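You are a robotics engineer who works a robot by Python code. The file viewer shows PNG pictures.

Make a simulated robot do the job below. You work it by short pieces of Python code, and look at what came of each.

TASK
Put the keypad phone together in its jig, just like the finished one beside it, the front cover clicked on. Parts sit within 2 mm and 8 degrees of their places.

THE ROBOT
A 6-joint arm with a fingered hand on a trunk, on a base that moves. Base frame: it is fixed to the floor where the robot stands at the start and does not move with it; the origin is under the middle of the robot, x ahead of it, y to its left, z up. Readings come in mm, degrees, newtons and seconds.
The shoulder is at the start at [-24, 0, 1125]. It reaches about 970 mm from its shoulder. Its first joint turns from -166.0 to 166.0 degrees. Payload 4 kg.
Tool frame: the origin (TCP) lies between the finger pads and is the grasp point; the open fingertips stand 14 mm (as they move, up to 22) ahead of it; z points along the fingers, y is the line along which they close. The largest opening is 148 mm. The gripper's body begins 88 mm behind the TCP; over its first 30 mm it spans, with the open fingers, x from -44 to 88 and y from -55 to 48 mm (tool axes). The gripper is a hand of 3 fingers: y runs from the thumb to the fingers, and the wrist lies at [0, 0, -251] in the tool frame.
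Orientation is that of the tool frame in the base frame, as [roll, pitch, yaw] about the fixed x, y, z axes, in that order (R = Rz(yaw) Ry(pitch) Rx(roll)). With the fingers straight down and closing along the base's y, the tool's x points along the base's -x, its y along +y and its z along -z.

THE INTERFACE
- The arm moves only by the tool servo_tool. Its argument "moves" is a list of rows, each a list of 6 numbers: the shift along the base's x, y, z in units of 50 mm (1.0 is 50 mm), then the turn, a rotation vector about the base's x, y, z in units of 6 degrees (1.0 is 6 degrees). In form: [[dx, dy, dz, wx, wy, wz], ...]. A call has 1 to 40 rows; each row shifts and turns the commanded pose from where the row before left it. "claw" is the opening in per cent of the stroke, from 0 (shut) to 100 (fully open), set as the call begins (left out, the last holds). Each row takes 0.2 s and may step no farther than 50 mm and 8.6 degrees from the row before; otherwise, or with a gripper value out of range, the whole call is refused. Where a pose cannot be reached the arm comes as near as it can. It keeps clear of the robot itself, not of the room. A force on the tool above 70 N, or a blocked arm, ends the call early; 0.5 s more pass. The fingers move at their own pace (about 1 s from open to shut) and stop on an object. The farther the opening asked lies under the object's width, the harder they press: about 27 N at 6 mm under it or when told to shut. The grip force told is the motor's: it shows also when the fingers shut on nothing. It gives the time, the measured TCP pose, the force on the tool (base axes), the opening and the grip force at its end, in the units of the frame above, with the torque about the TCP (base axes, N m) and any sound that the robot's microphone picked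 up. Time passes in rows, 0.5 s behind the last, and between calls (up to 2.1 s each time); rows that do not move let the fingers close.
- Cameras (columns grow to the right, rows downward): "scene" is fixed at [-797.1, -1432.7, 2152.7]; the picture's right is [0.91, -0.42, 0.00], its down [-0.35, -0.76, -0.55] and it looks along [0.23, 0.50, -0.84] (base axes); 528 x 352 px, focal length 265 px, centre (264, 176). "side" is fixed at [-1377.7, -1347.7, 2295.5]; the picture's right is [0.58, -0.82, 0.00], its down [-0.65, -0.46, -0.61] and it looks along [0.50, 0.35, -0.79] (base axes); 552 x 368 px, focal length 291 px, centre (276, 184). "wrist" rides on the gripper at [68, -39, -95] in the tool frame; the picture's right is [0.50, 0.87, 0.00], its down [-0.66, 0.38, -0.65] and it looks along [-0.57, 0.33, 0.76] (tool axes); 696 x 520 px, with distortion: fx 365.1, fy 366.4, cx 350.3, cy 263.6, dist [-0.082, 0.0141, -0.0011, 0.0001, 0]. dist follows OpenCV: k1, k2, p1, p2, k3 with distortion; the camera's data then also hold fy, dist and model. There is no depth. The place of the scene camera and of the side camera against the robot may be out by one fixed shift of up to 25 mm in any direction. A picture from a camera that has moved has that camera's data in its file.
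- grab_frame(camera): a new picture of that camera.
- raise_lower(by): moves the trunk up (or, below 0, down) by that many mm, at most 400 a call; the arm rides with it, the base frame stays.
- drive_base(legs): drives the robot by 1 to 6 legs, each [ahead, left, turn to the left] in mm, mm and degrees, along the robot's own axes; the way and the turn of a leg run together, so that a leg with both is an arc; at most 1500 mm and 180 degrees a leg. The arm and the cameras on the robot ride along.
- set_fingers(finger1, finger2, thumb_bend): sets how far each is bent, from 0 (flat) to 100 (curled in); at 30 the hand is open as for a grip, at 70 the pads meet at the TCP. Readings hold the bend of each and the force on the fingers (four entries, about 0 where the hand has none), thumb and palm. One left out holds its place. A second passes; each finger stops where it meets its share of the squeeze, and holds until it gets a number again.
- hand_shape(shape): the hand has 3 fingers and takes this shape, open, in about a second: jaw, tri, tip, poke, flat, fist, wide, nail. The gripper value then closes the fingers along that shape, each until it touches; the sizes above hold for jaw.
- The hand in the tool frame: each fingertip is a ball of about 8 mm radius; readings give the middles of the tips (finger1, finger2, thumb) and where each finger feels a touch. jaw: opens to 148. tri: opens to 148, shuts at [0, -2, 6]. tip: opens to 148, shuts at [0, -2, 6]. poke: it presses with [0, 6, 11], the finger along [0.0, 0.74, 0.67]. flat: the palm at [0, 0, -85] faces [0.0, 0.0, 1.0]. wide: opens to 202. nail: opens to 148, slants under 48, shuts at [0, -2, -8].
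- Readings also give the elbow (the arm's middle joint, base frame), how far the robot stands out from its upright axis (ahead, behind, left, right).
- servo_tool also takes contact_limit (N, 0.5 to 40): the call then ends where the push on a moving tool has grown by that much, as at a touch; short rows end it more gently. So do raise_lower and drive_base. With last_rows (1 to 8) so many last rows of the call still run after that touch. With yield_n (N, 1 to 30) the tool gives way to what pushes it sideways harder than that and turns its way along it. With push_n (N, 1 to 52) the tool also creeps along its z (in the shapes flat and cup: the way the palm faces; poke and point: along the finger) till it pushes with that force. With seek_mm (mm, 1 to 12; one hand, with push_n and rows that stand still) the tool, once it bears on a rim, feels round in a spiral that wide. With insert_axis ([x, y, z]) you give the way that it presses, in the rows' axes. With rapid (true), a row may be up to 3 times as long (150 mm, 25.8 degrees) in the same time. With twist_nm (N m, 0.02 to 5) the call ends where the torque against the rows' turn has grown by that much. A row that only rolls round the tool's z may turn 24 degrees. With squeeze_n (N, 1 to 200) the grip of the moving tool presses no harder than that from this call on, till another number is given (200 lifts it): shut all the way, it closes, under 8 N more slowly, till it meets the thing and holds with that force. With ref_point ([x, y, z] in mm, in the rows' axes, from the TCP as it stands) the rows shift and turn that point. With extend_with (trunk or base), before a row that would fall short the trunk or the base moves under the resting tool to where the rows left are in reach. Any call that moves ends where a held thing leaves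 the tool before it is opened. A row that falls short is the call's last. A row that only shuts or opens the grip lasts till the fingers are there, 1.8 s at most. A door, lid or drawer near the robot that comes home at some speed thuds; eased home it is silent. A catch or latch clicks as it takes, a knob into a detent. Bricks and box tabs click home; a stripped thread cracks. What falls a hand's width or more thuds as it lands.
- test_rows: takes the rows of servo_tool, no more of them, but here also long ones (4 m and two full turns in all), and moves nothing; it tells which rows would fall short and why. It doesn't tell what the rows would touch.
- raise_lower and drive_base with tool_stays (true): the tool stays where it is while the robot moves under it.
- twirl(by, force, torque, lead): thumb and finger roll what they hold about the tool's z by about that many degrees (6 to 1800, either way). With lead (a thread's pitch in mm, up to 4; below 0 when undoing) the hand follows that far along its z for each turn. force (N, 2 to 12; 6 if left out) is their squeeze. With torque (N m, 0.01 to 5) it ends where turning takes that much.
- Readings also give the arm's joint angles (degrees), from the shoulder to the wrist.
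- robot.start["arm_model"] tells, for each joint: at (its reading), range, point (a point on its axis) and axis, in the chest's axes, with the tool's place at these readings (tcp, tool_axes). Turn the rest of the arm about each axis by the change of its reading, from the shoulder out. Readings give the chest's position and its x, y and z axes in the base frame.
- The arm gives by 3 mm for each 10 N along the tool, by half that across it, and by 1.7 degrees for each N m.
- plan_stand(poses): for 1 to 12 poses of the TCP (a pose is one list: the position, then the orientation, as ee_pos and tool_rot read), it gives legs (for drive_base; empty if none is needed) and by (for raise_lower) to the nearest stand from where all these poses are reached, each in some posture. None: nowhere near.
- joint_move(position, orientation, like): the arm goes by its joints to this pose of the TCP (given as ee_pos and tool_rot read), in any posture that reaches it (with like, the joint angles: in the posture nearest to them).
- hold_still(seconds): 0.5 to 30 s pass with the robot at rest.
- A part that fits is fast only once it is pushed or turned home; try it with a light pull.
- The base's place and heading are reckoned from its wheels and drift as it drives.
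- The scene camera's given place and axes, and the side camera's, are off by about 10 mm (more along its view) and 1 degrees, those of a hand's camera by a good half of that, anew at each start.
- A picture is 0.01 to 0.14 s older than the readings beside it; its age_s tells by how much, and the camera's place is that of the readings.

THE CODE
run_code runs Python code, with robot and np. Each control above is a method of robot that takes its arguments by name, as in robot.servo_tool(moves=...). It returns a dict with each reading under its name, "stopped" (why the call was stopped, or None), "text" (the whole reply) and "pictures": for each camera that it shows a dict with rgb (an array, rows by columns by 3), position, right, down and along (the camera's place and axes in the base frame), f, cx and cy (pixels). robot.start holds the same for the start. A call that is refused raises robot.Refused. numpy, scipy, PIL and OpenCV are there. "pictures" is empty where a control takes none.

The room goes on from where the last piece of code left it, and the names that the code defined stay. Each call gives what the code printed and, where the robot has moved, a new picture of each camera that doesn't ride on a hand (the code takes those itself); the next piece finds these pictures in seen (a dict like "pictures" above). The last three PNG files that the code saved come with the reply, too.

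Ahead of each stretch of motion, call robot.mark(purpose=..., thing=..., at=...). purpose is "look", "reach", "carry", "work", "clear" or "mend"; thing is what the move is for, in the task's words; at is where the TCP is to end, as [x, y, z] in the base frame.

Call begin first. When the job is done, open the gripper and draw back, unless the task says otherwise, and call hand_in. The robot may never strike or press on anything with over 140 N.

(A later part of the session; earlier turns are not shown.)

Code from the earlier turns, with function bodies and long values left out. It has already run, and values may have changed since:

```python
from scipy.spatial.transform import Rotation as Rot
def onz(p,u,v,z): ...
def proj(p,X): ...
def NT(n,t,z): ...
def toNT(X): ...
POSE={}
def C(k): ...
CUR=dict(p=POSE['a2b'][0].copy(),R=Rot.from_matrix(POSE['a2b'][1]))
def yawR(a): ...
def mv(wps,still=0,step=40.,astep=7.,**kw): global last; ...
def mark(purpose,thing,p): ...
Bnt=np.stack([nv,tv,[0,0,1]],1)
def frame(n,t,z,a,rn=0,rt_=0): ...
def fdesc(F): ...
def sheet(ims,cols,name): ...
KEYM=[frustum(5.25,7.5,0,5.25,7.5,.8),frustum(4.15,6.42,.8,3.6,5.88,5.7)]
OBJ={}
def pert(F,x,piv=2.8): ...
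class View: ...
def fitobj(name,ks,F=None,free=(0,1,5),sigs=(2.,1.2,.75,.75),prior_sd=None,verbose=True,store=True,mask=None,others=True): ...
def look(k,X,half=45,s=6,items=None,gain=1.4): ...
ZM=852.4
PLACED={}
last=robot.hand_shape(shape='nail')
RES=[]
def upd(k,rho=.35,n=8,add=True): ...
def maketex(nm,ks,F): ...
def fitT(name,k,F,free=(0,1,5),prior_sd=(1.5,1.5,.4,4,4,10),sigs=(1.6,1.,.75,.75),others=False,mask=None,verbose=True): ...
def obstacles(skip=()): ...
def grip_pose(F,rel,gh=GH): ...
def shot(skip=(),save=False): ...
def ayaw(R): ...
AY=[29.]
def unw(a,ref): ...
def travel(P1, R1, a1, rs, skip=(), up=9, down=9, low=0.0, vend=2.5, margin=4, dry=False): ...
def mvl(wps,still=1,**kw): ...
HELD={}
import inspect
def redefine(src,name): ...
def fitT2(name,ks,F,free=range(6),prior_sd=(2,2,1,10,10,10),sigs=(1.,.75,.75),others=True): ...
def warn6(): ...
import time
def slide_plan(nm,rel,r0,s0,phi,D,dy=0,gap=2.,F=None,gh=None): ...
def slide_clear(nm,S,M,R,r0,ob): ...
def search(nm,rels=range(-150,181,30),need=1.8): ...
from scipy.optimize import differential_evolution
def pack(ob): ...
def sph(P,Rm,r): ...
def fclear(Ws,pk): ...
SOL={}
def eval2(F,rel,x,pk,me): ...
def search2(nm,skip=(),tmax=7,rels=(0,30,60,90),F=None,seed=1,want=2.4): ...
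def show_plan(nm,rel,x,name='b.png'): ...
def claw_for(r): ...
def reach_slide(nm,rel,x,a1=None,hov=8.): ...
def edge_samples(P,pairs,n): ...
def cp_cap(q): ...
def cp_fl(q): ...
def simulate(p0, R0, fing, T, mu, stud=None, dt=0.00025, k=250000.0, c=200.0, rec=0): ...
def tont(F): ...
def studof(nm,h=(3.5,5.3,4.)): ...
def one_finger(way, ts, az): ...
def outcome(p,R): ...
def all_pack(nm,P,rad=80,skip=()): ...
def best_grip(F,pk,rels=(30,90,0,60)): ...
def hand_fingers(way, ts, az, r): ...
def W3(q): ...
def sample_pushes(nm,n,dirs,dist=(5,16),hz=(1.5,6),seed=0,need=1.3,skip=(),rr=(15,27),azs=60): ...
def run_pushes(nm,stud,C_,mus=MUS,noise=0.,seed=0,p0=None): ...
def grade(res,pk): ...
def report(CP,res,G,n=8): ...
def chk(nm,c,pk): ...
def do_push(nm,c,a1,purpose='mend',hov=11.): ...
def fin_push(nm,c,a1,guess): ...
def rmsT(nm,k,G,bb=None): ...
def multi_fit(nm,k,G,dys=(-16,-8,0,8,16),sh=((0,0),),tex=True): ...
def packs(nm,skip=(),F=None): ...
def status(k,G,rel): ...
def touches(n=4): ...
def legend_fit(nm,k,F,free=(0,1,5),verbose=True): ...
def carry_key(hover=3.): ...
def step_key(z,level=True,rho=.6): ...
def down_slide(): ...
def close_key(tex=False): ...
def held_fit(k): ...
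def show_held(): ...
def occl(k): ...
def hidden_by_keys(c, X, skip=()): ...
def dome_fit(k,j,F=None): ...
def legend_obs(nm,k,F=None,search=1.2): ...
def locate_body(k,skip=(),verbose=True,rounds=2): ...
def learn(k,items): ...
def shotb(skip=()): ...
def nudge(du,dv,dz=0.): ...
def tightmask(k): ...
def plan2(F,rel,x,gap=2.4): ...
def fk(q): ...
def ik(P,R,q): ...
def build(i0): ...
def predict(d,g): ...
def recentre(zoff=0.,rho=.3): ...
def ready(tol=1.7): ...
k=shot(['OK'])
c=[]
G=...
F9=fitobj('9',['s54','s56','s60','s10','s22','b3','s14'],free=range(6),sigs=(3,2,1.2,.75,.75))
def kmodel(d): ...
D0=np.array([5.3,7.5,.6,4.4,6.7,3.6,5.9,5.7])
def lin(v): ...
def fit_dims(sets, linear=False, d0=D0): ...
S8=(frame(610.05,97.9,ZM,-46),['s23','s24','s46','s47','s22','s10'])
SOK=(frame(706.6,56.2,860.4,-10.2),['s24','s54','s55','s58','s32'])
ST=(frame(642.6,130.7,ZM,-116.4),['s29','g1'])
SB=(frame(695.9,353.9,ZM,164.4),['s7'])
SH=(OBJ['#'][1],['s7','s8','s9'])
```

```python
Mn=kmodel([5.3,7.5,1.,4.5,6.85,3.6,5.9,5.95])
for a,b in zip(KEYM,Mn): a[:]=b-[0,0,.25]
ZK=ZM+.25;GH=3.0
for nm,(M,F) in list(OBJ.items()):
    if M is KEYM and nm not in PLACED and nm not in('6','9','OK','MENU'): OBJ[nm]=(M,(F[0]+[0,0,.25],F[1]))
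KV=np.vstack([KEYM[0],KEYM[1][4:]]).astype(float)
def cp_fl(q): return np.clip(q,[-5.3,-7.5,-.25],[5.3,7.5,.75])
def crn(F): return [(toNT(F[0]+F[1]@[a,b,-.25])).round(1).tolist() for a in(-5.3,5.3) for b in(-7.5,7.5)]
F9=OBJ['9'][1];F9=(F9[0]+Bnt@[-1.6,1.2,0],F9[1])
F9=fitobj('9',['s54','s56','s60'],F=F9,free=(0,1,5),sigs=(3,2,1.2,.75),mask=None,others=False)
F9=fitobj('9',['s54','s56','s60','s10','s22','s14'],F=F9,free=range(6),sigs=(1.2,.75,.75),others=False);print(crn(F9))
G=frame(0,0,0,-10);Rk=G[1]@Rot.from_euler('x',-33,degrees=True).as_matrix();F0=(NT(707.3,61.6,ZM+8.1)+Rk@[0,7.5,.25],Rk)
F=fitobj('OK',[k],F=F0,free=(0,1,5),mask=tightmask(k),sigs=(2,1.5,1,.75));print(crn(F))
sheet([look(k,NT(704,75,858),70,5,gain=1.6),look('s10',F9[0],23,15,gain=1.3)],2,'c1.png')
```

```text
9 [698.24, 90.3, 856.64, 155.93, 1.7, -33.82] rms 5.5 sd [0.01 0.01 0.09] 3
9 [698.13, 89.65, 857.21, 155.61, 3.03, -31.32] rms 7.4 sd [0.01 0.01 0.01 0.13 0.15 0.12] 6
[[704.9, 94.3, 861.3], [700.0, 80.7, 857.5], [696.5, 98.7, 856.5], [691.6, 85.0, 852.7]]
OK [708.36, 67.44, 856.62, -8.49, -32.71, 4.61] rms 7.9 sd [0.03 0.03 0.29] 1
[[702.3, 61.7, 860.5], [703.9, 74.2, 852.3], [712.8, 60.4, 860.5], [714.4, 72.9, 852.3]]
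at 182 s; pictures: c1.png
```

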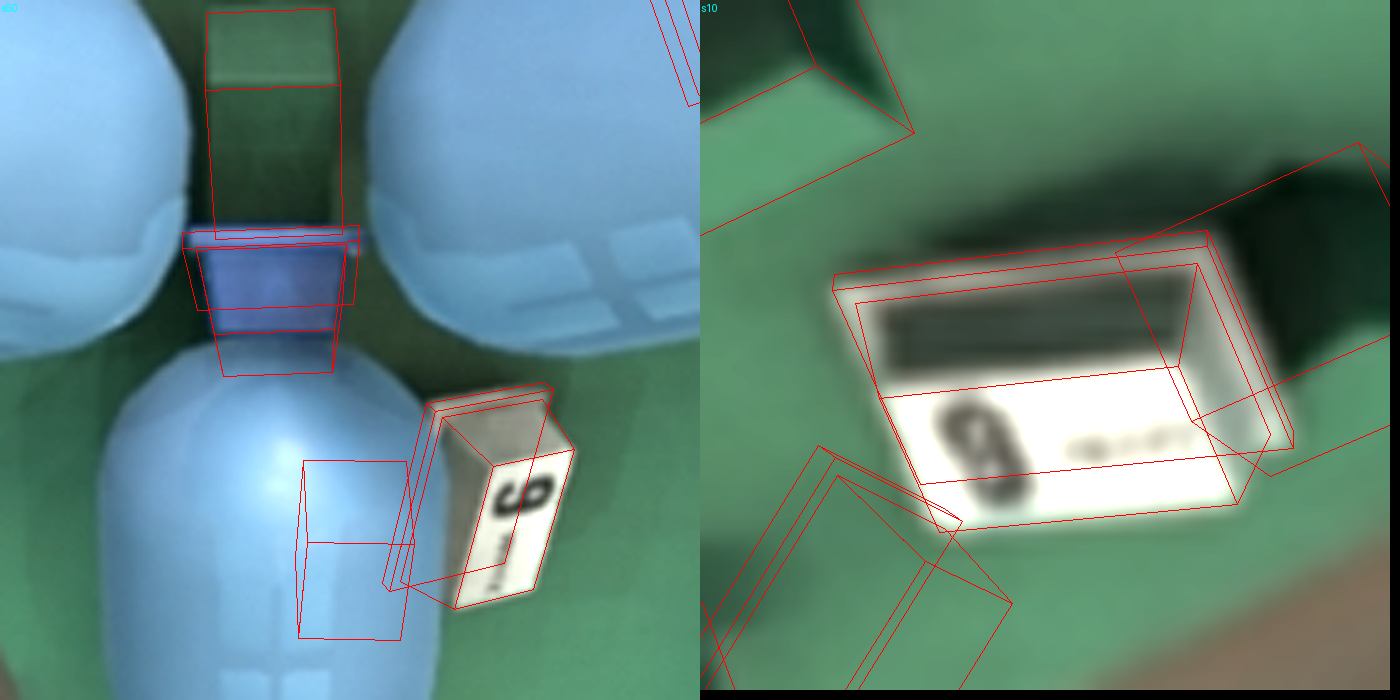

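```python
def studof(nm,h=(3.5,5.1,4.)): p,R=tont(OBJ[nm][1]);return p+[0,0,4.],R,np.array(h)
def best_grip(F,pk,rels=(0,60)):
    out=[]
    for rel in rels:
        P,R=grip_pose(F,rel,GH);Rm=R.as_matrix();out.append(fclear([sph(P,Rm,r) for r in (14.9,13,11.3)],pk)[0])
    return np.array(out)
def grade(res,pk):
    P,tl,yw,fm=res;G=np.full(tl.shape,-9.)
    for i,j in zip(*np.where(tl<4)): G[i,j]=best_grip(frame(P[i,j,0],P[i,j,1],ZK,yw[i,j]),pk).max()
    return G
MUS=np.array([[.5,.5,.5],[.8,.6,.6],[1.,1.,1.]])
t0=time.time();CP,pk=sample_pushes('OK',90,(-45,60),dist=(7,18),hz=(2,6),rr=(15,24));res=run_pushes('OK','p25',CP);G=grade(res,pk);idx=report(CP,res,G);print(time.time()-t0)
```

```text
tries 6041 90
12 S [716.8  77.7   4.6] d [15.   4.9] az 199 r 22.6 tilt [0. 0. 0. 0.] G [0.3 1.2 0.6 0.7] pen [0.05, 0.07, 0.06, 0.06] [719.5  70. ] [-26. -34. -43. -29.]
48 S [715.6  72.1   5. ] d [16.1  7. ] az 187 r 20.6 tilt [0. 0. 0. 0.] G [-0.4 -0.5  1.1  0.5] pen [0.06, 0.07, 0.09, 0.06] [720.6  72.1] [-18. -18. -28. -21.]
24 S [715.3  70.2   3.4] d [17.1  7.6] az 184 r 21.0 tilt [0. 0. 0. 0.] G [-1.9  1.2  1.6 -1.6] pen [0.06, 0.05, 0.23, 0.06] [719.3  70.7] [ -9. -31. -27.  -8.]
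7 S [718.1  77.9   3.9] d [14.9  2.7] az 194 r 23.1 tilt [0. 0. 0. 0.] G [-0.9 -1.1 -1.1 -0.6] pen [0.07, 0.07, 0.07, 0.07] [719.4  68.7] [-28. -29. -31. -31.]
18 S [713.   73.3   4.6] d [11.9  5.6] az 191 r 18.5 tilt [0. 0. 0. 0.] G [-1.5 -1.3 -0.3 -0.9] pen [0.05, 0.06, 0.06, 0.05] [716.2  70.5] [-17. -20. -29. -20.]
74 S [714.   68.6   5.8] d [15.5  8. ] az 178 r 19.1 tilt [0. 0. 0. 0.] G [-1.2 -3.5  1.8 -0.7] pen [0.09, 0.11, 0.06, 0.05] [712.   68.9] [-12.  -9. -27. -13.]
14 S [716.5  74.5   4.2] d [17.5  1.8] az 184 r 20.5 tilt [0. 0. 0. 0.] G [-1.7 -0.7 -0.8 -1.6] pen [0.07, 0.07, 0.09, 0.07] [722.   68.4] [-24. -31. -33. -26.]
10 S [713.4  73.8   5.5] d [16.5 -0.6] az 190 r 18.1 tilt [0. 0. 0. 0.] G [-1.8 -0.9 -0.4 -2. ] pen [0.06, 0.07, 0.09, 0.11] [721.3  68.2] [10. 10.  9.  7.]
53.16841769218445
at 182 s; pictures: none, as the robot has not moved
```

```python
for yaw in (-40,-25,-10,5):
    print('yaw',yaw,' t:',list(range(84,59,-4)))
    for n in (730,726,722,718):
        print(n,' '.join('%4.1f/%4.1f'%tuple(np.clip(best_grip(frame(n,t,ZK,yaw),pk),-9,9)) for t in range(84,59,-4)))
t0=time.time();CP,pk=sample_pushes('OK',70,(-5,35),dist=(17,24),hz=(2,5),rr=(15,24),azs=25,seed=3);res=run_pushes('OK','p25',CP,mus=MUS);G=grade(res,pk);idx=report(CP,res,G);print(time.time()-t0)
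```

```text
yaw -40  t: [84, 80, 76, 72, 68, 64, 60]
730  0.0/-3.6 -0.6/-2.3 -0.4/-0.9 -0.2/ 0.7  0.2/ 2.6  1.3/-0.6  2.8/-2.6
726 -0.6/-4.2 -1.7/-2.6 -2.5/-1.5 -2.2/-0.1 -2.0/ 1.6 -1.5/-2.0 -0.1/-4.6
722 -1.8/-4.9 -2.2/-3.9 -3.3/-2.7 -4.4/-0.6 -4.1/ 1.0 -3.8/-2.5 -3.2/-4.7
718 -4.4/-6.4 -3.9/-5.0 -3.8/-3.4 -4.8/-0.5 -4.8/ 0.5 -4.8/-2.9 -4.7/-4.8
yaw -25  t: [84, 80, 76, 72, 68, 64, 60]
730  0.3/-1.0 -0.3/ 0.6  0.1/ 3.0  0.6/ 1.8  0.7/-1.3  1.0/-2.9  2.0/-3.0
726 -2.2/-1.8 -1.8/-0.1 -1.3/ 2.4 -1.1/ 1.4 -0.7/-1.9 -1.3/-4.5 -0.6/-4.7
722 -3.9/-3.2 -3.3/-1.6 -2.9/ 1.3 -2.5/ 1.2 -2.9/-2.3 -2.7/-4.7 -2.0/-4.8
718 -4.8/-4.7 -4.8/-2.8 -4.5/ 0.5 -4.5/ 0.8 -4.6/-2.7 -4.1/-4.7 -3.0/-4.8
yaw -10  t: [84, 80, 76, 72, 68, 64, 60]
730 -1.8/ 3.4 -1.3/ 2.9 -1.2/ 0.5 -2.3/-1.8 -2.3/-2.9 -0.9/-2.9  0.5/-2.8
726 -3.0/ 2.1 -2.9/ 3.0 -3.6/ 0.3 -3.7/-2.1 -2.2/-4.3 -1.4/-4.5 -0.3/-4.2
722 -4.7/ 0.3 -4.5/ 2.8 -4.9/ 0.3 -4.1/-2.3 -3.2/-4.6 -2.0/-4.8 -1.0/-4.8
718 -5.3/-1.5 -5.9/ 1.0 -5.8/ 1.0 -4.9/-2.5 -3.6/-4.7 -2.2/-4.8 -1.6/-4.8
yaw 5  t: [84, 80, 76, 72, 68, 64, 60]
730 -3.1/ 1.3 -4.1/-0.3 -2.8/-1.5 -1.2/-2.2 -0.3/-2.0  0.8/-1.7  0.0/-1.2
726 -4.6/ 1.5 -4.4/-0.5 -3.5/-2.2 -2.4/-3.3 -1.2/-3.5  0.4/-3.1 -2.0/-2.7
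722 -6.1/ 1.7 -5.6/-0.4 -4.4/-2.5 -2.9/-4.3 -1.3/-4.8 -0.0/-4.8 -3.3/-4.7
718 -7.7/-1.9 -6.2/-1.3 -4.6/-2.3 -3.3/-4.5 -2.0/-4.8 -0.5/-4.8 -3.7/-4.8
tries 1327 70
25 S [717.2  78.2   4.6] d [20.1  3.1] az 197 r 23.2 tilt [0. 0. 0.] G [0.5 0.2 1.6] pen [0.07, 0.09, 0.12] [724.3  69.2] [-31. -30. -43.]
45 S [717.7  75.    4.9] d [20.  7.] az 194 r 23.8 tilt [0. 0. 0.] G [-1.1  0.7  2.6] pen [0.07, 0.12, 0.09] [724.6  72.3] [-10. -22. -32.]
60 S [716.9  71.7   4.3] d [21.  10.8] az 188 r 22.0 tilt [0. 0. 0.] G [ 3.1 -2.6  2.6] pen [0.07, 0.06, 0.22] [721.2  72.4] [-28. -48. -18.]
28 S [714.6  74.1   5. ] d [24.   6.8] az 192 r 20.3 tilt [0. 0. 0.] G [-1.   0.5  2.2] pen [0.08, 0.09, 0.11] [728.6  72.6] [ -8. -19. -26.]
52 S [714.3  74.6   4.2] d [20.9  4.1] az 186 r 18.8 tilt [0. 0. 0.] G [ 1.8  2.2 -1.9] pen [0.1, 0.1, 0.16] [724.9  69.8] [-39. -36. -58.]
26 S [717.2  76.9   3.2] d [17.8  5.4] az 196 r 22.7 tilt [0. 0. 0.] G [ 1.2  1.6 -1.3] pen [0.07, 0.07, 0.08] [722.9  70.7] [-28. -31. -47.]
15 S [716.3  72.6   4.1] d [18.7  8.1] az 189 r 21.3 tilt [0. 0. 0.] G [ 0.1 -1.2  2.1] pen [0.07, 0.05, 0.1] [721.5  72.4] [-18. -41. -25.]
14 S [717.8  76.3   3. ] d [19.9  6.1] az 193 r 23.1 tilt [0. 0. 0.] G [ 2.4 -0.1 -1.6] pen [0.07, 0.1, 0.08] [723.3  69.8] [-36. -45. -56.]
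25.735941410064697
at 182 s; pictures: none, as the robot has not moved
```

```python
def grade(res,pk,rels=(0,30,60,90)):
    P,tl,yw,fm=res;G=np.full(tl.shape,-9.)
    for i,j in zip(*np.where(tl<4)): G[i,j]=best_grip(frame(P[i,j,0],P[i,j,1],ZK,yw[i,j]),pk,rels).max()
    return G
CP,pk=sample_pushes('OK',90,(-10,35),dist=(9,17),hz=(2.5,5),rr=(15,22),azs=25,seed=4);res=run_pushes('OK','p25',CP,mus=MUS);G=grade(res,pk,(30,));idx=report(CP,res,G)
```

```text
tries 1829 90
25 S [714.9  72.1   4.3] d [15.2  3.2] az 184 r 20.1 tilt [0. 0. 0.] G [1.8 1.6 1.8] pen [0.06, 0.08, 0.09] [719.5  70.5] [-0. -7. -4.]
47 S [714.9  74.6   3.7] d [13.5  2.3] az 192 r 20.2 tilt [0. 0. 0.] G [1.5 1.4 1.5] pen [0.05, 0.08, 0.09] [718.4  69.8] [ -4.  -6. -12.]
51 S [716.2  74.4   4.9] d [10.8  2.6] az 192 r 21.8 tilt [0. 0. 0.] G [1.6 1.3 1.2] pen [0.04, 0.06, 0.06] [715.3  69.6] [-6. -9. -7.]
19 S [716.7  71.1   4.6] d [16.4  4. ] az 181 r 21.0 tilt [0. 0. 0.] G [2.4 1.4 0.2] pen [0.06, 0.09, 0.13] [721.1  70.9] [ -2.  -8. -15.]
44 S [716.5  76.    3.6] d [18.   0.8] az 189 r 21.5 tilt [0. 0. 0.] G [2.  0.8 0.8] pen [0.07, 0.1, 0.09] [722.9  68.5] [ -9. -15. -13.]
13 S [713.4  74.1   3.5] d [16.2  1.6] az 187 r 18.4 tilt [0. 0. 0.] G [1.5 1.  1.3] pen [0.06, 0.08, 0.14] [721.   68.8] [ -3. -15. -15.]
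35 S [716.7  73.7   4.5] d [11.7  1.8] az 186 r 21.8 tilt [0. 0. 0.] G [1.2 1.1 0.7] pen [0.05, 0.05, 0.07] [716.   69.2] [-6. -9. -7.]
7 S [715.   74.8   4.1] d [13.5  3.1] az 193 r 20.6 tilt [0. 0. 0.] G [1.5 1.3 0.3] pen [0.05, 0.07, 0.07] [718.2  70.1] [ -7.  -9. -13.]
at 182 s; pictures: none, as the robot has not moved
```

```python
c1=(np.array([714.7,73.0,4.0]),np.array([714.7+14.3,73.0+2.9,4.0]),np.radians(186),20.)
print(chk('OK',c1,pk))
k=do_push('OK',c1,36.,hov=12.)
F=fitT('OK',k,OBJ['OK'][1],free=range(6),prior_sd=(1.5,1.5,.5,5,5,5),sigs=(2.5,1.6,1,.75,.75),others=True);F=fitT2('OK',['s60',k],F);print(crn(F));OBJ['OK']=(KEYM,F)
sheet([look(k,F[0],80,4,items=[],gain=1.6),look(k,F[0],80,4,gain=1.6)],2,'c1.png');print(chk('OK',c1,pk))
```

```text
((np.float64(2.1366304374966703), 'OK'), (np.float64(2.5100955866024037), '9'))
t 183.6  ee [713.   71.5 868.5] F [-0.3, -0.3, -0.4] gap 22.3 ff [0.0, 0.0, 0.1] tips [[17.2, 9.1, -8.0], [-16.7, 10.4, -8.1], [-0.3, -20.9, -8.5]] touch None j6 -130.4 
loc s61 [715.09  71.7  868.26] d [ 0.71 -0.4   0.41] sd [0.14 0.19 0.28] 14 bad []
resid [ 0.24 -1.28 -0.02]
hand off [-0.4  1.3  0.1]
fitT OK s61 [709.6, 67.96, 855.5, -13.29, -26.65, 5.58] rms 4.6 sd [0.06 0.13 0.21 0.31 0.28 0.23]
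[[702.8, 61.9, 859.3], [705.6, 74.9, 852.3], [713.2, 59.7, 859.4], [716.0, 72.7, 852.4]]
((np.float64(3.1581701725659013), 'OK'), (np.float64(2.5100955866024037), '9'))
at 184 s; pictures: scene, side, c1.png
```

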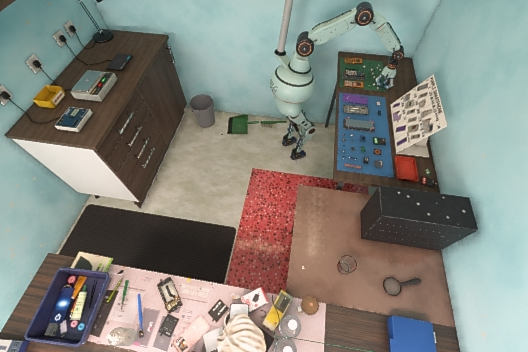

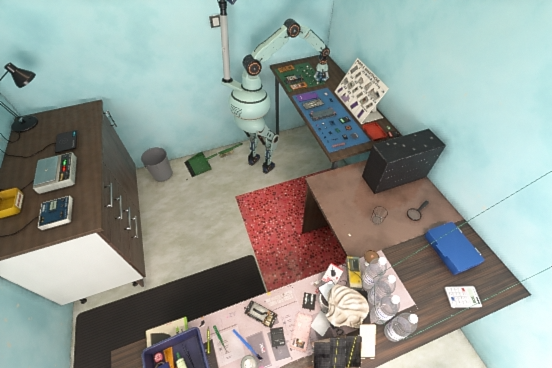

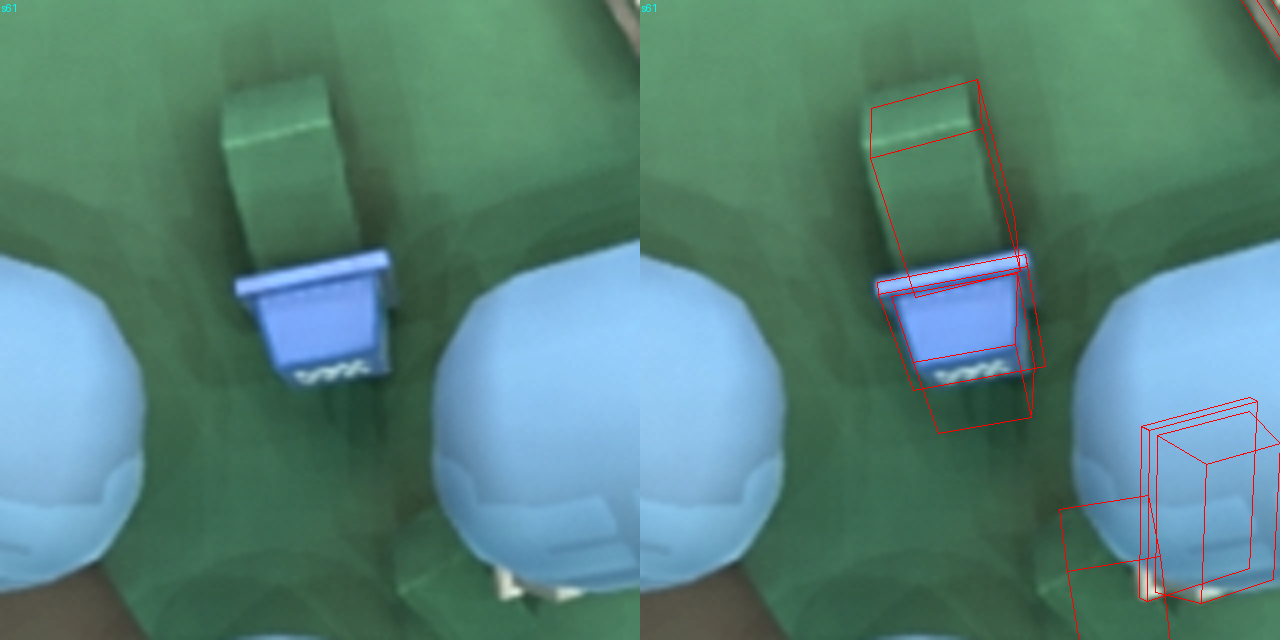

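```python
G=frame(0,0,0,-11);Rk=G[1]@Rot.from_euler('x',-45,degrees=True).as_matrix();F0=(NT(708,64.6,ZM+5.4),Rk)
F=fitobj('OK',[k],F=F0,free=(0,1),sigs=(3,2,1.2),mask=tightmask(k),others=False)
F=fitobj('OK',[k,'s60'],F=F,free=range(6),sigs=(1.2,.75,.75),mask=None,others=False,prior_sd=(1,1,.3,5,5,5)) if False else fitT2('OK',['s60',k],F,prior_sd=(1,1,.2,5,5,5),others=False)
OBJ['OK']=(KEYM,F);print(fdesc(F),crn(F));fitobj('p25',[k],mask=tightmask(k),sigs=(1.5,.75))
sheet([look(k,F[0],50,6,gain=1.6),look('s60',F[0],50,6,gain=1.6)],2,'c1.png');print(chk('OK',c1,pk))
res=run_pushes('OK','p25',[c1]*8,mus=MUS,noise=.6);G=grade(res,pk,(30,));print(res[1].round().T,G.round(1).T,res[2].round().T,res[3].max(),res[0][0].round(1))
```

```text
OK [708.3, 64.07, 857.8, -15.37, -43.96, 10.8] rms 5.0 sd [0.01 0.01] 1
[708.37, 64.19, 857.55, -14.8, -44.23, 9.66] [[702.1, 59.8, 862.6], [704.2, 70.2, 852.0], [712.5, 57.8, 862.8], [714.6, 68.2, 852.1]]
p25 [706.92, 55.38, 852.4, -7.81, 0.0, 0.0] rms 6.6 sd [0.03 0.03 0.3 ] 1
((np.float64(2.792086925552418), 'OK'), (np.float64(2.5100955866024037), '9'))
[[ 0.  0.  0.  0.  0. 27.  0.  0.]
 [26. 34.  0. 32.  0. 32. 24. 32.]
 [37. 33. 36. 33. 36. 35. 33. 38.]] [[-1.9 -1.2 -2.2 -1.4 -1.9 -9.  -2.1 -2. ]
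 [-9.  -9.  -1.3 -9.  -0.3 -9.  -9.  -9. ]
 [-9.  -9.  -9.  -9.  -9.  -9.  -9.  -9. ]] [[-35. -30. -38. -31. -34. -38. -37. -35.]
 [-36. -34. -36. -38. -29. -46. -28. -45.]
 [-48. -30. -41. -33. -47. -28. -28. -45.]] 0.26068368897552663 [[716.7  65.7   0.2]
 [716.3  64.5   3.5]
 [714.   63.4   4.7]]
at 184 s; pictures: c1.png
```

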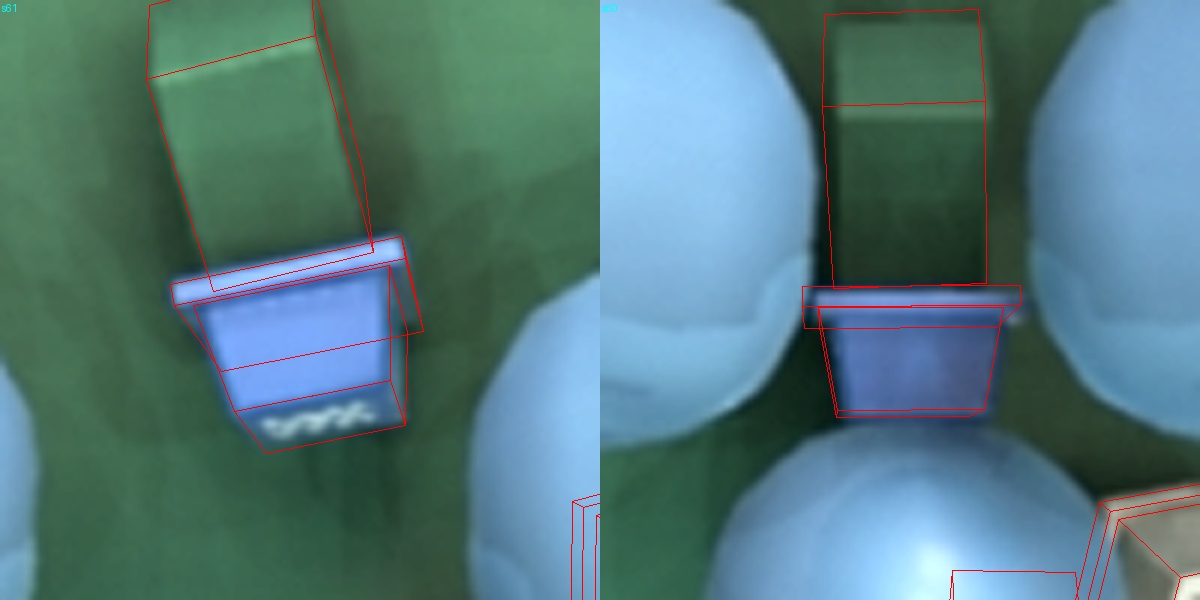

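```python
OBJ['p25']=(OBJ['p25'][0],frame(706.7,56.0,ZM,-10))
t0=time.time();CP,pk=sample_pushes('OK',150,(-25,60),dist=(9,22),hz=(1.5,8),rr=(15,24),azs=45,seed=5);res=run_pushes('OK','p25',CP,mus=MUS);G=grade(res,pk);idx=report(CP,res,G,10);print(time.time()-t0)
```

```text
tries 3891 150
39 S [714.7  73.7   3.8] d [21.3  7. ] az 194 r 20.2 tilt [0. 0. 0.] G [0.5 0.6 0.3] pen [0.07, 0.07, 0.08] [720.6  65.7] [-47. -51. -53.]
78 S [716.5  73.8   7.1] d [13.9  1.5] az 192 r 20.7 tilt [0. 0. 0.] G [ 0.4 -0.2 -0.1] pen [0.05, 0.06, 0.12] [718.8  65.1] [-15. -20. -26.]
131 S [715.3  73.5   4.3] d [17.2  2.4] az 191 r 20.6 tilt [0. 0. 0.] G [ 0.6 -0.6 -0.5] pen [0.06, 0.08, 0.07] [720.6  64.1] [-16. -21. -29.]
64 S [715.7  75.4   5.6] d [17.5  2.2] az 197 r 21.5 tilt [0. 0. 0.] G [-0.3  0.5 -0.6] pen [0.06, 0.11, 0.15] [721.2  64.9] [-23. -23. -11.]
98 S [718.1  75.1   5.2] d [21.   1.1] az 193 r 23.3 tilt [0. 0. 0.] G [1.2 0.2 1.2] pen [0.09, 0.13, 0.65] [724.   63.2] [-23. -33.  11.]
16 S [714.6  68.5   4.4] d [16.9  3.3] az 175 r 19.1 tilt [0. 0. 0.] G [-1.4  0.2  0.6] pen [0.05, 0.13, 0.17] [719.8  65.1] [-30. -21. -23.]
23 S [715.9  77.2   7.1] d [17.7  2.4] az 202 r 21.4 tilt [0. 0. 0.] G [ 0.3 -1.1 -0. ] pen [0.06, 0.07, 0.14] [718.2  65.7] [-22. -32. -52.]
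128 S [717.9  74.2   5.6] d [19.7  3.9] az 195 r 23.7 tilt [0. 0. 0.] G [-0.1  0.3 -0.6] pen [0.08, 0.12, 0.22] [723.2  65.4] [-21. -24.  -4.]
91 S [714.1  68.3   4.9] d [19.   6.6] az 182 r 18.7 tilt [0. 0. 0.] G [-0.7  0.4 -0.1] pen [0.05, 0.08, 0.23] [719.3  67.6] [-19. -47. -23.]
17 S [717.9  70.4   7.1] d [17.7  7.1] az 186 r 22.1 tilt [0. 0. 0.] G [ 0.9 -0.  -0.2] pen [0.04, 0.07, 0.42] [717.7  66.8] [-15. -41. -53.]
68.0938503742218
at 184 s; pictures: none, as the robot has not moved
```

```python
cands=[(np.array([715.3,y0,z]),np.array([715.3+dx,y0+dy,z]),np.radians(az),20.5) for (y0,z,dx,dy,az) in ((73.5,4.5,20,3,191),(73.5,6.,20,3,191),(73.0,4.5,21,5,190),(72.,4.5,21,4,187),(73.3,5.,23,3,190),(73.,5.,22,1,190))]
for c in cands:
    res=run_pushes('OK','p25',[c]*5,mus=MUS,noise=.5);G=grade(res,pk);print(c[0],(c[1]-c[0])[:2],[(round(a,1),b) for a,b in chk('OK',c,pk)],'flat',(res[1]<4).mean().round(2),'G',np.sort(G.ravel()).round(1)[[0,3,7,11,14]],res[0].mean((0,1)).round(1),res[2].mean().round(),res[2].std().round(),res[3].max().round(2))
```

```text
[715.3  73.5   4.5] [20.  3.] [(np.float64(2.1), 'OK'), (np.float64(2.1), 'p25')] flat 1.0 G [-1.2 -1.  -0.6  0.   0.9] [723.2  64.6   0.2] -28.0 10.0 0.29
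[715.3  73.5   6. ] [20.  3.] [(np.float64(2.3), 'OK'), (np.float64(2.9), 'p25')] flat 1.0 G [-1.6 -0.9 -0.1  0.6  1. ] [719.9  65.8   0.2] -23.0 15.0 0.34
[715.3  73.    4.5] [21.  5.] [(np.float64(2.1), 'OK'), (np.float64(2.4), 'p25')] flat 1.0 G [-0.6  0.1  0.3  0.7  1.5] [722.7  65.5   0.2] -42.0 8.0 0.26
[715.3  72.    4.5] [21.  4.] [(np.float64(2.3), 'OK'), (np.float64(2.3), 'p25')] flat 1.0 G [-1.1 -0.9 -0.5  0.5  1. ] [723.6  65.6   0.2] -36.0 10.0 0.27
[715.3  73.3   5. ] [23.  3.] [(np.float64(2.3), 'OK'), (np.float64(2.3), 'p25')] flat 1.0 G [-1.2 -1.  -0.2  0.5  1.7] [726.1  64.9   0.2] -29.0 16.0 0.32
[715.3  73.    5. ] [22.  1.] [(np.float64(2.2), 'OK'), (np.float64(1.5), 'p25')] flat 0.87 G [-9.  -1.   0.2  0.7  1. ] [725.6  64.6   1.7] -22.0 32.0 3.33
at 184 s; pictures: none, as the robot has not moved
```

```python
c1=cands[2]
def fin_push(nm,c,a1,guess,dys=(-24,-12,0,12,24)):
    S,E=W3(c[0]),W3(c[1]);R=yawR(a1)
    mv([(S+[0,0,5],R,6),(S,R,3),(E,R,5)],still=1,contact_limit=3)
    if last['stopped']: RES[:]=[]
    k=shot([nm]);upd(k);HELD.update(nm=nm,k=k);OBJ[nm]=(KEYM,guess)
    G=multi_fit(nm,k,guess,dys=dys,sh=((0,0),(2.5,0),(-2.5,0),(0,2.5),(0,-2.5)))
    sheet([look(k,G[0],70,4,items=[],gain=1.6),look(k,G[0],70,4,gain=1.6)],2,'c1.png');return k
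k=fin_push('OK',c1,40.,frame(722.7,65.5,ZK,-40))
```

```text
t 185.9  ee [733.7  78.2 856.9] F [-0.4, 0.7, -1.0] gap 22.3 ff [0.0, 0.1, 0.0] tips [[17.2, 9.1, -8.0], [-16.7, 10.4, -8.1], [-0.3, -20.9, -8.5]] touch None j6 -133.7 
loc s62 [734.79  79.66 855.8 ] d [ 0.7  -0.18 -0.88] sd [0.16 0.22 0.25] 11 bad []
resid [-1.14  1.11 -1.11]
[(4.75, [718.75, 65.06, 852.65, -20.74]), (4.8, [718.84, 65.4, 852.65, -20.84]), (4.92, [719.01, 65.1, 852.65, -24.27]), (5.04, [718.66, 65.99, 852.65, -15.96])]
at 186 s; pictures: scene, side, c1.png
```

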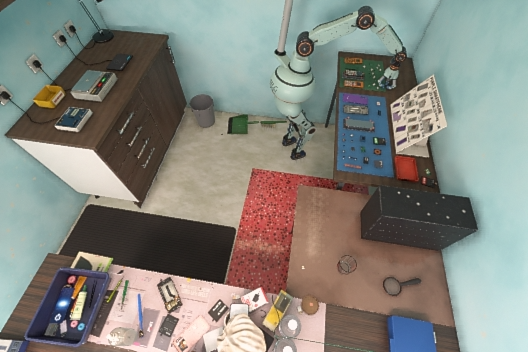

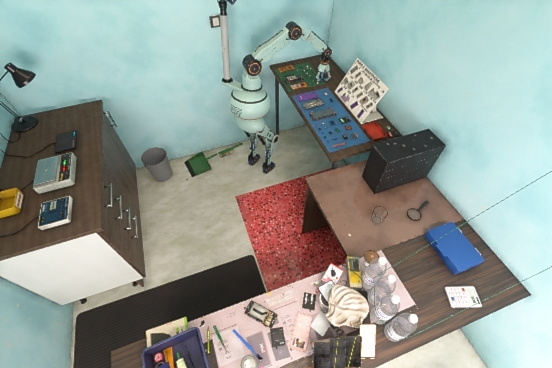

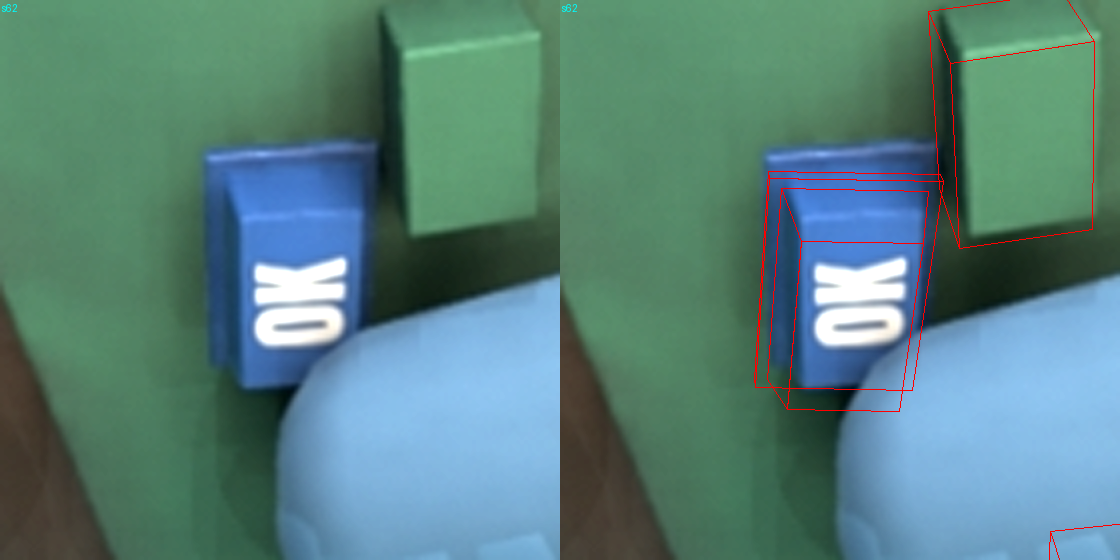

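```python
G=multi_fit('OK',k,frame(718,63,ZK,-15),dys=(-4,0,4),sh=((0,0),(0,-1)))
sheet([look(k,G[0],70,4,items=[],gain=1.6),look(k,G[0],70,4,gain=1.6)],2,'c1.png')
def search2(nm,skip=(),rels=(0,30,60,90),F=None,seed=1,want=2.2,dymax=8,Tmax=14):
    F=OBJ[nm][1] if F is None else F;pk,me=packs(nm,skip,F);out={}
    for rel in rels:
        def cost(x):
            x=np.r_[x,0,0];c,ck,nz=eval2(F,rel,x,pk,me)
            return -min(c[0],want)+2*max(0,1.1-ck)+.05*x[3]+.05*x[0]+.2*abs(x[1])+.006*abs(x[2])+.05*abs(x[4])
        s=differential_evolution(cost,[(14.9,24),(-1.5,1.5),(-22,22),(0,Tmax),(-dymax,dymax)],maxiter=50,popsize=10,seed=seed,tol=1e-3,polish=False)
        x=np.r_[s.x,0,0];c,ck,nz=eval2(F,rel,x,pk,me);out[rel]=x;print('  ',nm,'rel',rel,'clear',round(c[0],1),c[1],'key',round(ck,1),'x',x[:5].round(1).tolist())
    return out
SOL['OK']=search2('OK',dymax=12)
```

```text
[(4.32, [717.86, 63.43, 852.65, -15.59]), (4.33, [717.86, 63.44, 852.65, -15.61]), (4.33, [717.86, 63.44, 852.65, -15.63]), (4.37, [717.85, 63.34, 852.65, -15.45])]
   OK rel 0 clear -1.8 9 key 1.1 x [14.9, 0.9, -0.1, 0.0, 6.7]
   OK rel 30 clear 1.0 p25 key 1.2 x [16.7, -1.5, -10.1, 4.2, -6.9]
   OK rel 60 clear 2.2 1 key 1.1 x [23.7, -1.5, -22.0, 11.0, 4.8]
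   OK rel 90 clear -2.2 p25 key 1.0 x [17.2, -0.2, -22.0, 4.5, -10.8]
at 186 s; pictures: c1.png
```

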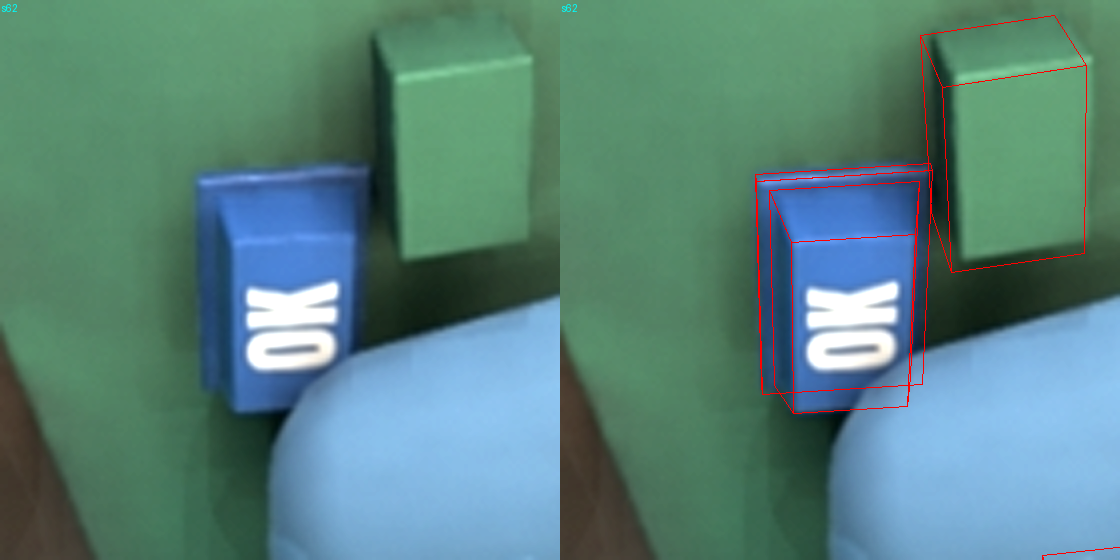

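```python
print(OBJ['p25'][0])
def boxm(d): return [np.array([[a*d[0],b*d[1],z] for z in (0,d[2]) for a,b in ((1,1),(-1,1),(-1,-1),(1,-1))],float)]
def fit_stud(nm,ks):
    M0,F=OBJ[nm];d=np.array([3.6,5.3,7.7])
    for sig in (1.2,.8,.7):
        vs=[v for v in (View(q,nm,F,mg=4,mask=occl(q)) for q in ks) if v.ok]
        def R(d,F,upd=False):
            for v in vs: v.M=boxm(d)
            return np.concatenate([v.res(F,sig,upd=upd) for v in vs])
        for it in range(4):
            r0=R(d,F,True);J=[(R(d+np.eye(3)[j]*.04,F)-r0)/.04 for j in range(3)]+[(R(d,pert(F,np.eye(6)[j]*s))-r0)/s for j,s in ((0,.04),(1,.04),(5,.4))]
            J=np.array(J).T;x=-np.linalg.solve(J.T@J+np.eye(6),J.T@r0);x[:5]=np.clip(x[:5],-.4,.4);d=d+x[:3];F=pert(F,np.r_[x[3],x[4],0,0,0,x[5]])
    print(nm,ks,d.round(2).tolist(),fdesc(F)[:4]);return d,F
for nm,ks in (('p25',['s60','s61','s62']),('p25',['s62']),('p25',['s61']),('p03',['s29','s30','s35']),('p22',['s23','s24']),('p12',['s23','s24']),('p21',['s1','k2']),('p04',['s23','s24']),('p23',['s32','s54'])): fit_stud(nm,ks)
```

```text
[array([[ 3.8,  5.5,  0. ],
       [-3.8,  5.5,  0. ],
       [-3.8, -5.5,  0. ],
       [ 3.8, -5.5,  0. ],
       [ 3.8,  5.5,  7.8],
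       [-3.8,  5.5,  7.8],
       [-3.8, -5.5,  7.8],
       [ 3.8, -5.5,  7.8]])]
p25 ['s60', 's61', 's62'] [3.7, 4.76, 8.66] [706.32, 55.57, 852.4, -9.39]
p25 ['s62'] [3.81, 5.57, 6.74] [706.0, 55.91, 852.4, -9.42]
p25 ['s61'] [3.73, 4.06, 10.11] [706.43, 54.49, 852.4, -3.47]
p03 ['s29', 's30', 's35'] [3.98, 5.3, 6.41] [629.02, 136.93, 852.4, -22.03]
p22 ['s23', 's24'] [3.79, 5.54, 5.96] [708.64, 175.12, 852.4, -17.63]
p12 ['s23', 's24'] [3.77, 5.6, 6.56] [668.33, 175.97, 852.4, -19.87]
p21 ['s1', 'k2'] [7.09, 5.5, 7.62] [713.01, 215.53, 852.4, -5.56]
p04 ['s23', 's24'] [3.53, 5.02, 7.87] [628.05, 97.95, 852.4, -7.73]
p23 ['s32', 's54'] [3.75, 5.35, 7.69] [708.01, 135.87, 852.4, 15.95]
at 186 s; pictures: none, as the robot has not moved
```

```python
u,v=proj(C('s62'),OBJ['OK'][1][0])[0];o=np.array([int(u-70),int(v-70)])
def px(p): return o+(np.array(p)+.5)/4-.5
for b,t in (((375,33),(399,76)),((490,15),(531,58))):
    B=onz(C('s62'),*px(b),ZM);h=min(np.arange(5,10,.05),key=lambda h:np.linalg.norm(proj(C('s62'),B+[0,0,h])[0]-px(t)));print(toNT(B),round(h,2),proj(C('s62'),B+[0,0,h])[0]-px(t))
for h in (6,7,8): print(h,[toNT(onz(C('s62'),*px(p),ZM+h)).round(1).tolist()[:2] for p in ((399,76),(531,58),(528,240),(404,259))])
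ims=[]
for q,nm in (('s60','p25'),('s62','p25'),('s24','p22'),('s1','p20'),('s29','p03'),('s23','p23')):
    ims.append(look(q,OBJ[nm][1][0]+[0,0,4],35,6,items=[],gain=2.2))
sheet(ims,3,'a.png');print([tuple((proj(C(q),OBJ[nm][1][0]+[0,0,4])[0]-35).astype(int)) for q,nm in (('s60','p25'),('s62','p25'),('s24','p22'),('s1','p20'),('s29','p03'),('s23','p23'))])
```

```text
[708.7  50.  852.4] 6.9 [-1.   0.4]
[702.2  51.2 852.4] 7.7 [-2.4  1.6]
6 [[708.4, 50.4], [701.4, 51.8], [703.3, 62.4], [710.4, 61.2]]
7 [[708.5, 50.0], [701.6, 51.3], [703.4, 61.9], [710.5, 60.7]]
8 [[708.5, 49.6], [701.7, 50.9], [703.6, 61.3], [710.6, 60.1]]
[(np.int64(320), np.int64(202)), (np.int64(402), np.int64(111)), (np.int64(287), np.int64(67)), (np.int64(176), np.int64(386)), (np.int64(309), np.int64(147)), (np.int64(329), np.int64(202))]
at 186 s; pictures: a.png
```

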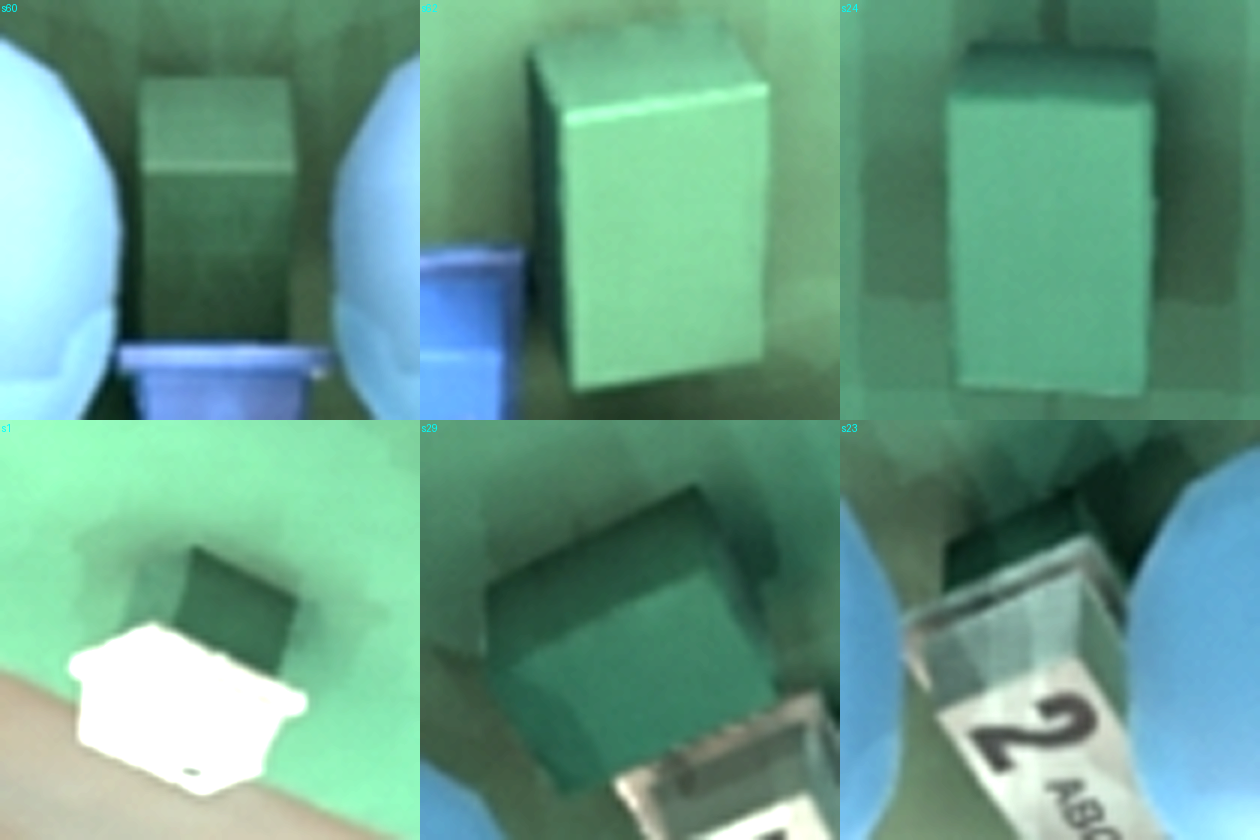

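```python
B=onz(C('s60'),356,214.4,ZM);print(min(np.arange(5,10,.05),key=lambda h:abs(proj(C('s60'),B+[0,0,h])[0][1]-229.9)))
PM=boxm([3.6,5.35,7.7])
for nm in OBJ:
    if nm[0]=='p': OBJ[nm]=(PM,OBJ[nm][1])
OBJ['p25']=(PM,frame(706.1,55.9,ZM,-9.8))
redefine(inspect.getsource(obstacles).replace('np.array([0,0,4.]),np.array([3.75,5.5,4.])','np.array([0,0,3.85]),np.array([3.6,5.35,3.85])'),'obstacles')
def studof(nm,h=(3.55,5.3,3.85)): p,R=tont(OBJ[nm][1]);return p+[0,0,3.85],R,np.array(h)
SOL['OK']=search2('OK',rels=(30,60),dymax=12);show_plan('OK',30,SOL['OK'][30],'a.png');show_plan('OK',60,SOL['OK'][60])
```

```text
7.89999999999999
   OK rel 30 clear 1.2 9 key 1.2 x [15.7, -1.5, -9.2, 4.0, -6.5]
   OK rel 60 clear 2.2 p25 key 1.1 x [23.7, -1.3, -21.9, 9.0, 5.3]
at 186 s; pictures: a.png, b.png
```

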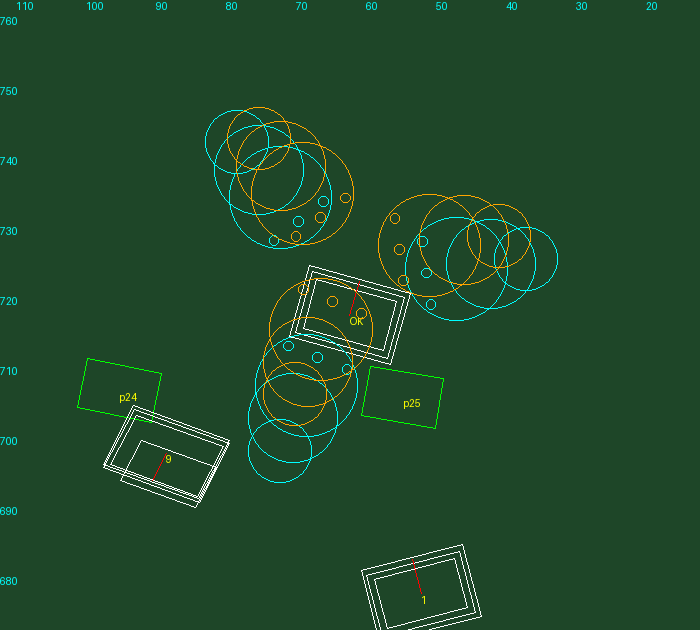

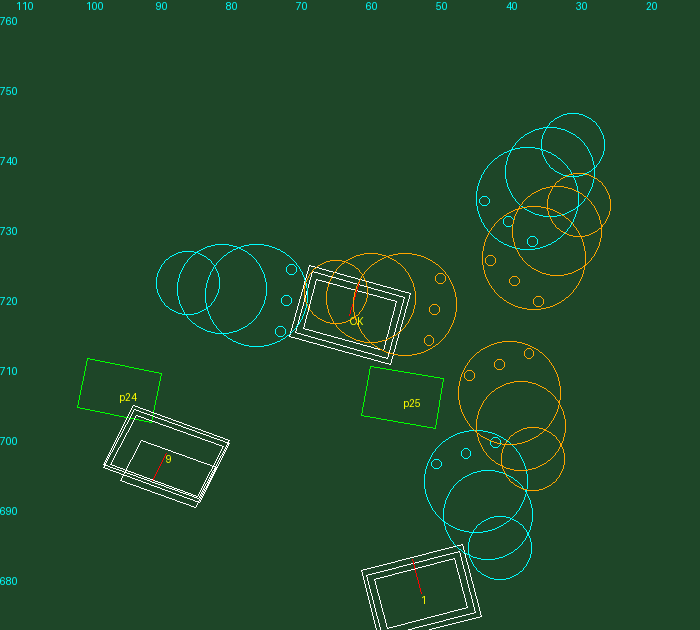

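```python
PM[0][4:,2]=7.9;redefine(inspect.getsource(obstacles).replace('3.85','3.95'),'obstacles')
def studof(nm,h=(3.55,5.3,3.95)): p,R=tont(OBJ[nm][1]);return p+[0,0,3.95],R,np.array(h)
maketex('OK',[k],OBJ['OK'][1])
def reach_slide(nm,rel,x,a1=None,hov=8.,purpose='reach',tex=True):
    F=OBJ[nm][1];S,M,R=plan2(F,rel,x);a1=unw(ayaw(R),AY[0] if a1 is None else a1)
    mark(purpose,nm+' key',M)
    near=np.linalg.norm((S-CUR['p'])[:2])<30
    mvl(travel(S+[0,0,hov],R,a1,x[0]+.5,up=0 if CUR['p'][2]>893 else 8,down=0 if near else 4,vend=3,margin=1.5 if near else 4),claw=claw_for(x[0]),squeeze_n=200 if not near else 2)
    k=shot([nm]);upd(k);HELD.update(nm=nm,rel=rel,k=k,gh=GH,x=x,tex=tex)
    F=multi_fit(nm,k,F,dys=(0,),tex=not tex,sh=((0,0),(0,1),(0,-1),(1,0),(-1,0)))
    sheet([look(k,F[0],110,3,items=[],gain=1.5),look(k,F[0],110,3,gain=1.5)],2,'c1.png')
    pk,me=packs(nm);print('plan now',eval2(F,rel,x,pk,me),'hand off',toNT(plan2(F,rel,x)[0]+[0,0,hov]-POSE[k][0]),'r',np.linalg.norm(np.array(last['fingertips'])[:,:2],axis=1).round(1))
    return k
redefine(inspect.getsource(down_slide).replace("    maketex(nm,[HELD['k']],F)","    if HELD['tex']: maketex(nm,[HELD['k']],F)"),'down_slide')
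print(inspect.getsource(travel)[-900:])
x=SOL['OK'][30];S,M,R=plan2(OBJ['OK'][1],30,x);print([toNT(w[0]).round(1).tolist() for w in travel(S+[0,0,8],R,ayaw(R),x[0]+.5,up=8,down=0,margin=1.5,dry=True)])
```

```text
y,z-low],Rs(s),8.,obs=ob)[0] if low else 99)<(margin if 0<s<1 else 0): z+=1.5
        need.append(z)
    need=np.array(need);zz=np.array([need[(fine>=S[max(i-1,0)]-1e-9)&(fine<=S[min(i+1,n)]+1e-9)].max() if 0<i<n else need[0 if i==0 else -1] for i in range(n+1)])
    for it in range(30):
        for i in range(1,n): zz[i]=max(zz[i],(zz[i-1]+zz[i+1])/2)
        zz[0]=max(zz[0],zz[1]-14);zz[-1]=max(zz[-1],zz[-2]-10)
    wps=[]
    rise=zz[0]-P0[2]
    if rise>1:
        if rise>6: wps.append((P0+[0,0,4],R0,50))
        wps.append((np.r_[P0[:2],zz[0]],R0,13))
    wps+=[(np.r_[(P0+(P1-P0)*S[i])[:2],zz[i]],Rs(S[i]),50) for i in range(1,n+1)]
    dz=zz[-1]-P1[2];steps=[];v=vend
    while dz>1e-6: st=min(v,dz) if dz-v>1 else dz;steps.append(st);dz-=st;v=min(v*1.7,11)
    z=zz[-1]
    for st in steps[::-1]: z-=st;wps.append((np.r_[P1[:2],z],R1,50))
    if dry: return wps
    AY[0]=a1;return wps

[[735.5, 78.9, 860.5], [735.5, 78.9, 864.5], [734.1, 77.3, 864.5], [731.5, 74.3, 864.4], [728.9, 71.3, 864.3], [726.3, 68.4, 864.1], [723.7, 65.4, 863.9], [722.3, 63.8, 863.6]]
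at 186 s; pictures: none, as the robot has not moved
```

```python
k=reach_slide('OK',30,SOL['OK'][30],purpose='mend',tex=False)
```

```text
t 187.9  ee [719.9  62.9 863.9] F [0.0, 0.4, 0.2] gap 15.8 ff [0.0, 0.0, 0.0] tips [[14.0, 9.1, -8.9], [-14.0, 8.1, -7.8], [0.4, -15.3, -8.4]] touch None j6 -103.5 
loc s63 [721.79  63.19 863.17] d [ 0.7  -0.31 -0.37] sd [0.17 0.2  0.33] 4 bad []
resid [-0.81 -0.01 -0.92]
[(3.75, [718.36, 63.28, 852.65, -15.96]), (3.75, [718.36, 63.27, 852.65, -16.07]), (3.75, [718.36, 63.27, 852.65, -16.02]), (3.75, [718.37, 63.26, 852.65, -16.12])]
plan now ((np.float64(1.123768734508456), 'p25'), np.float64(1.1829965899524755), np.float64(2.9999999999999987)) hand off [1.  0.4 0.5] r [16.7 16.2 15.3]
at 188 s; pictures: scene, side, c1.png
```

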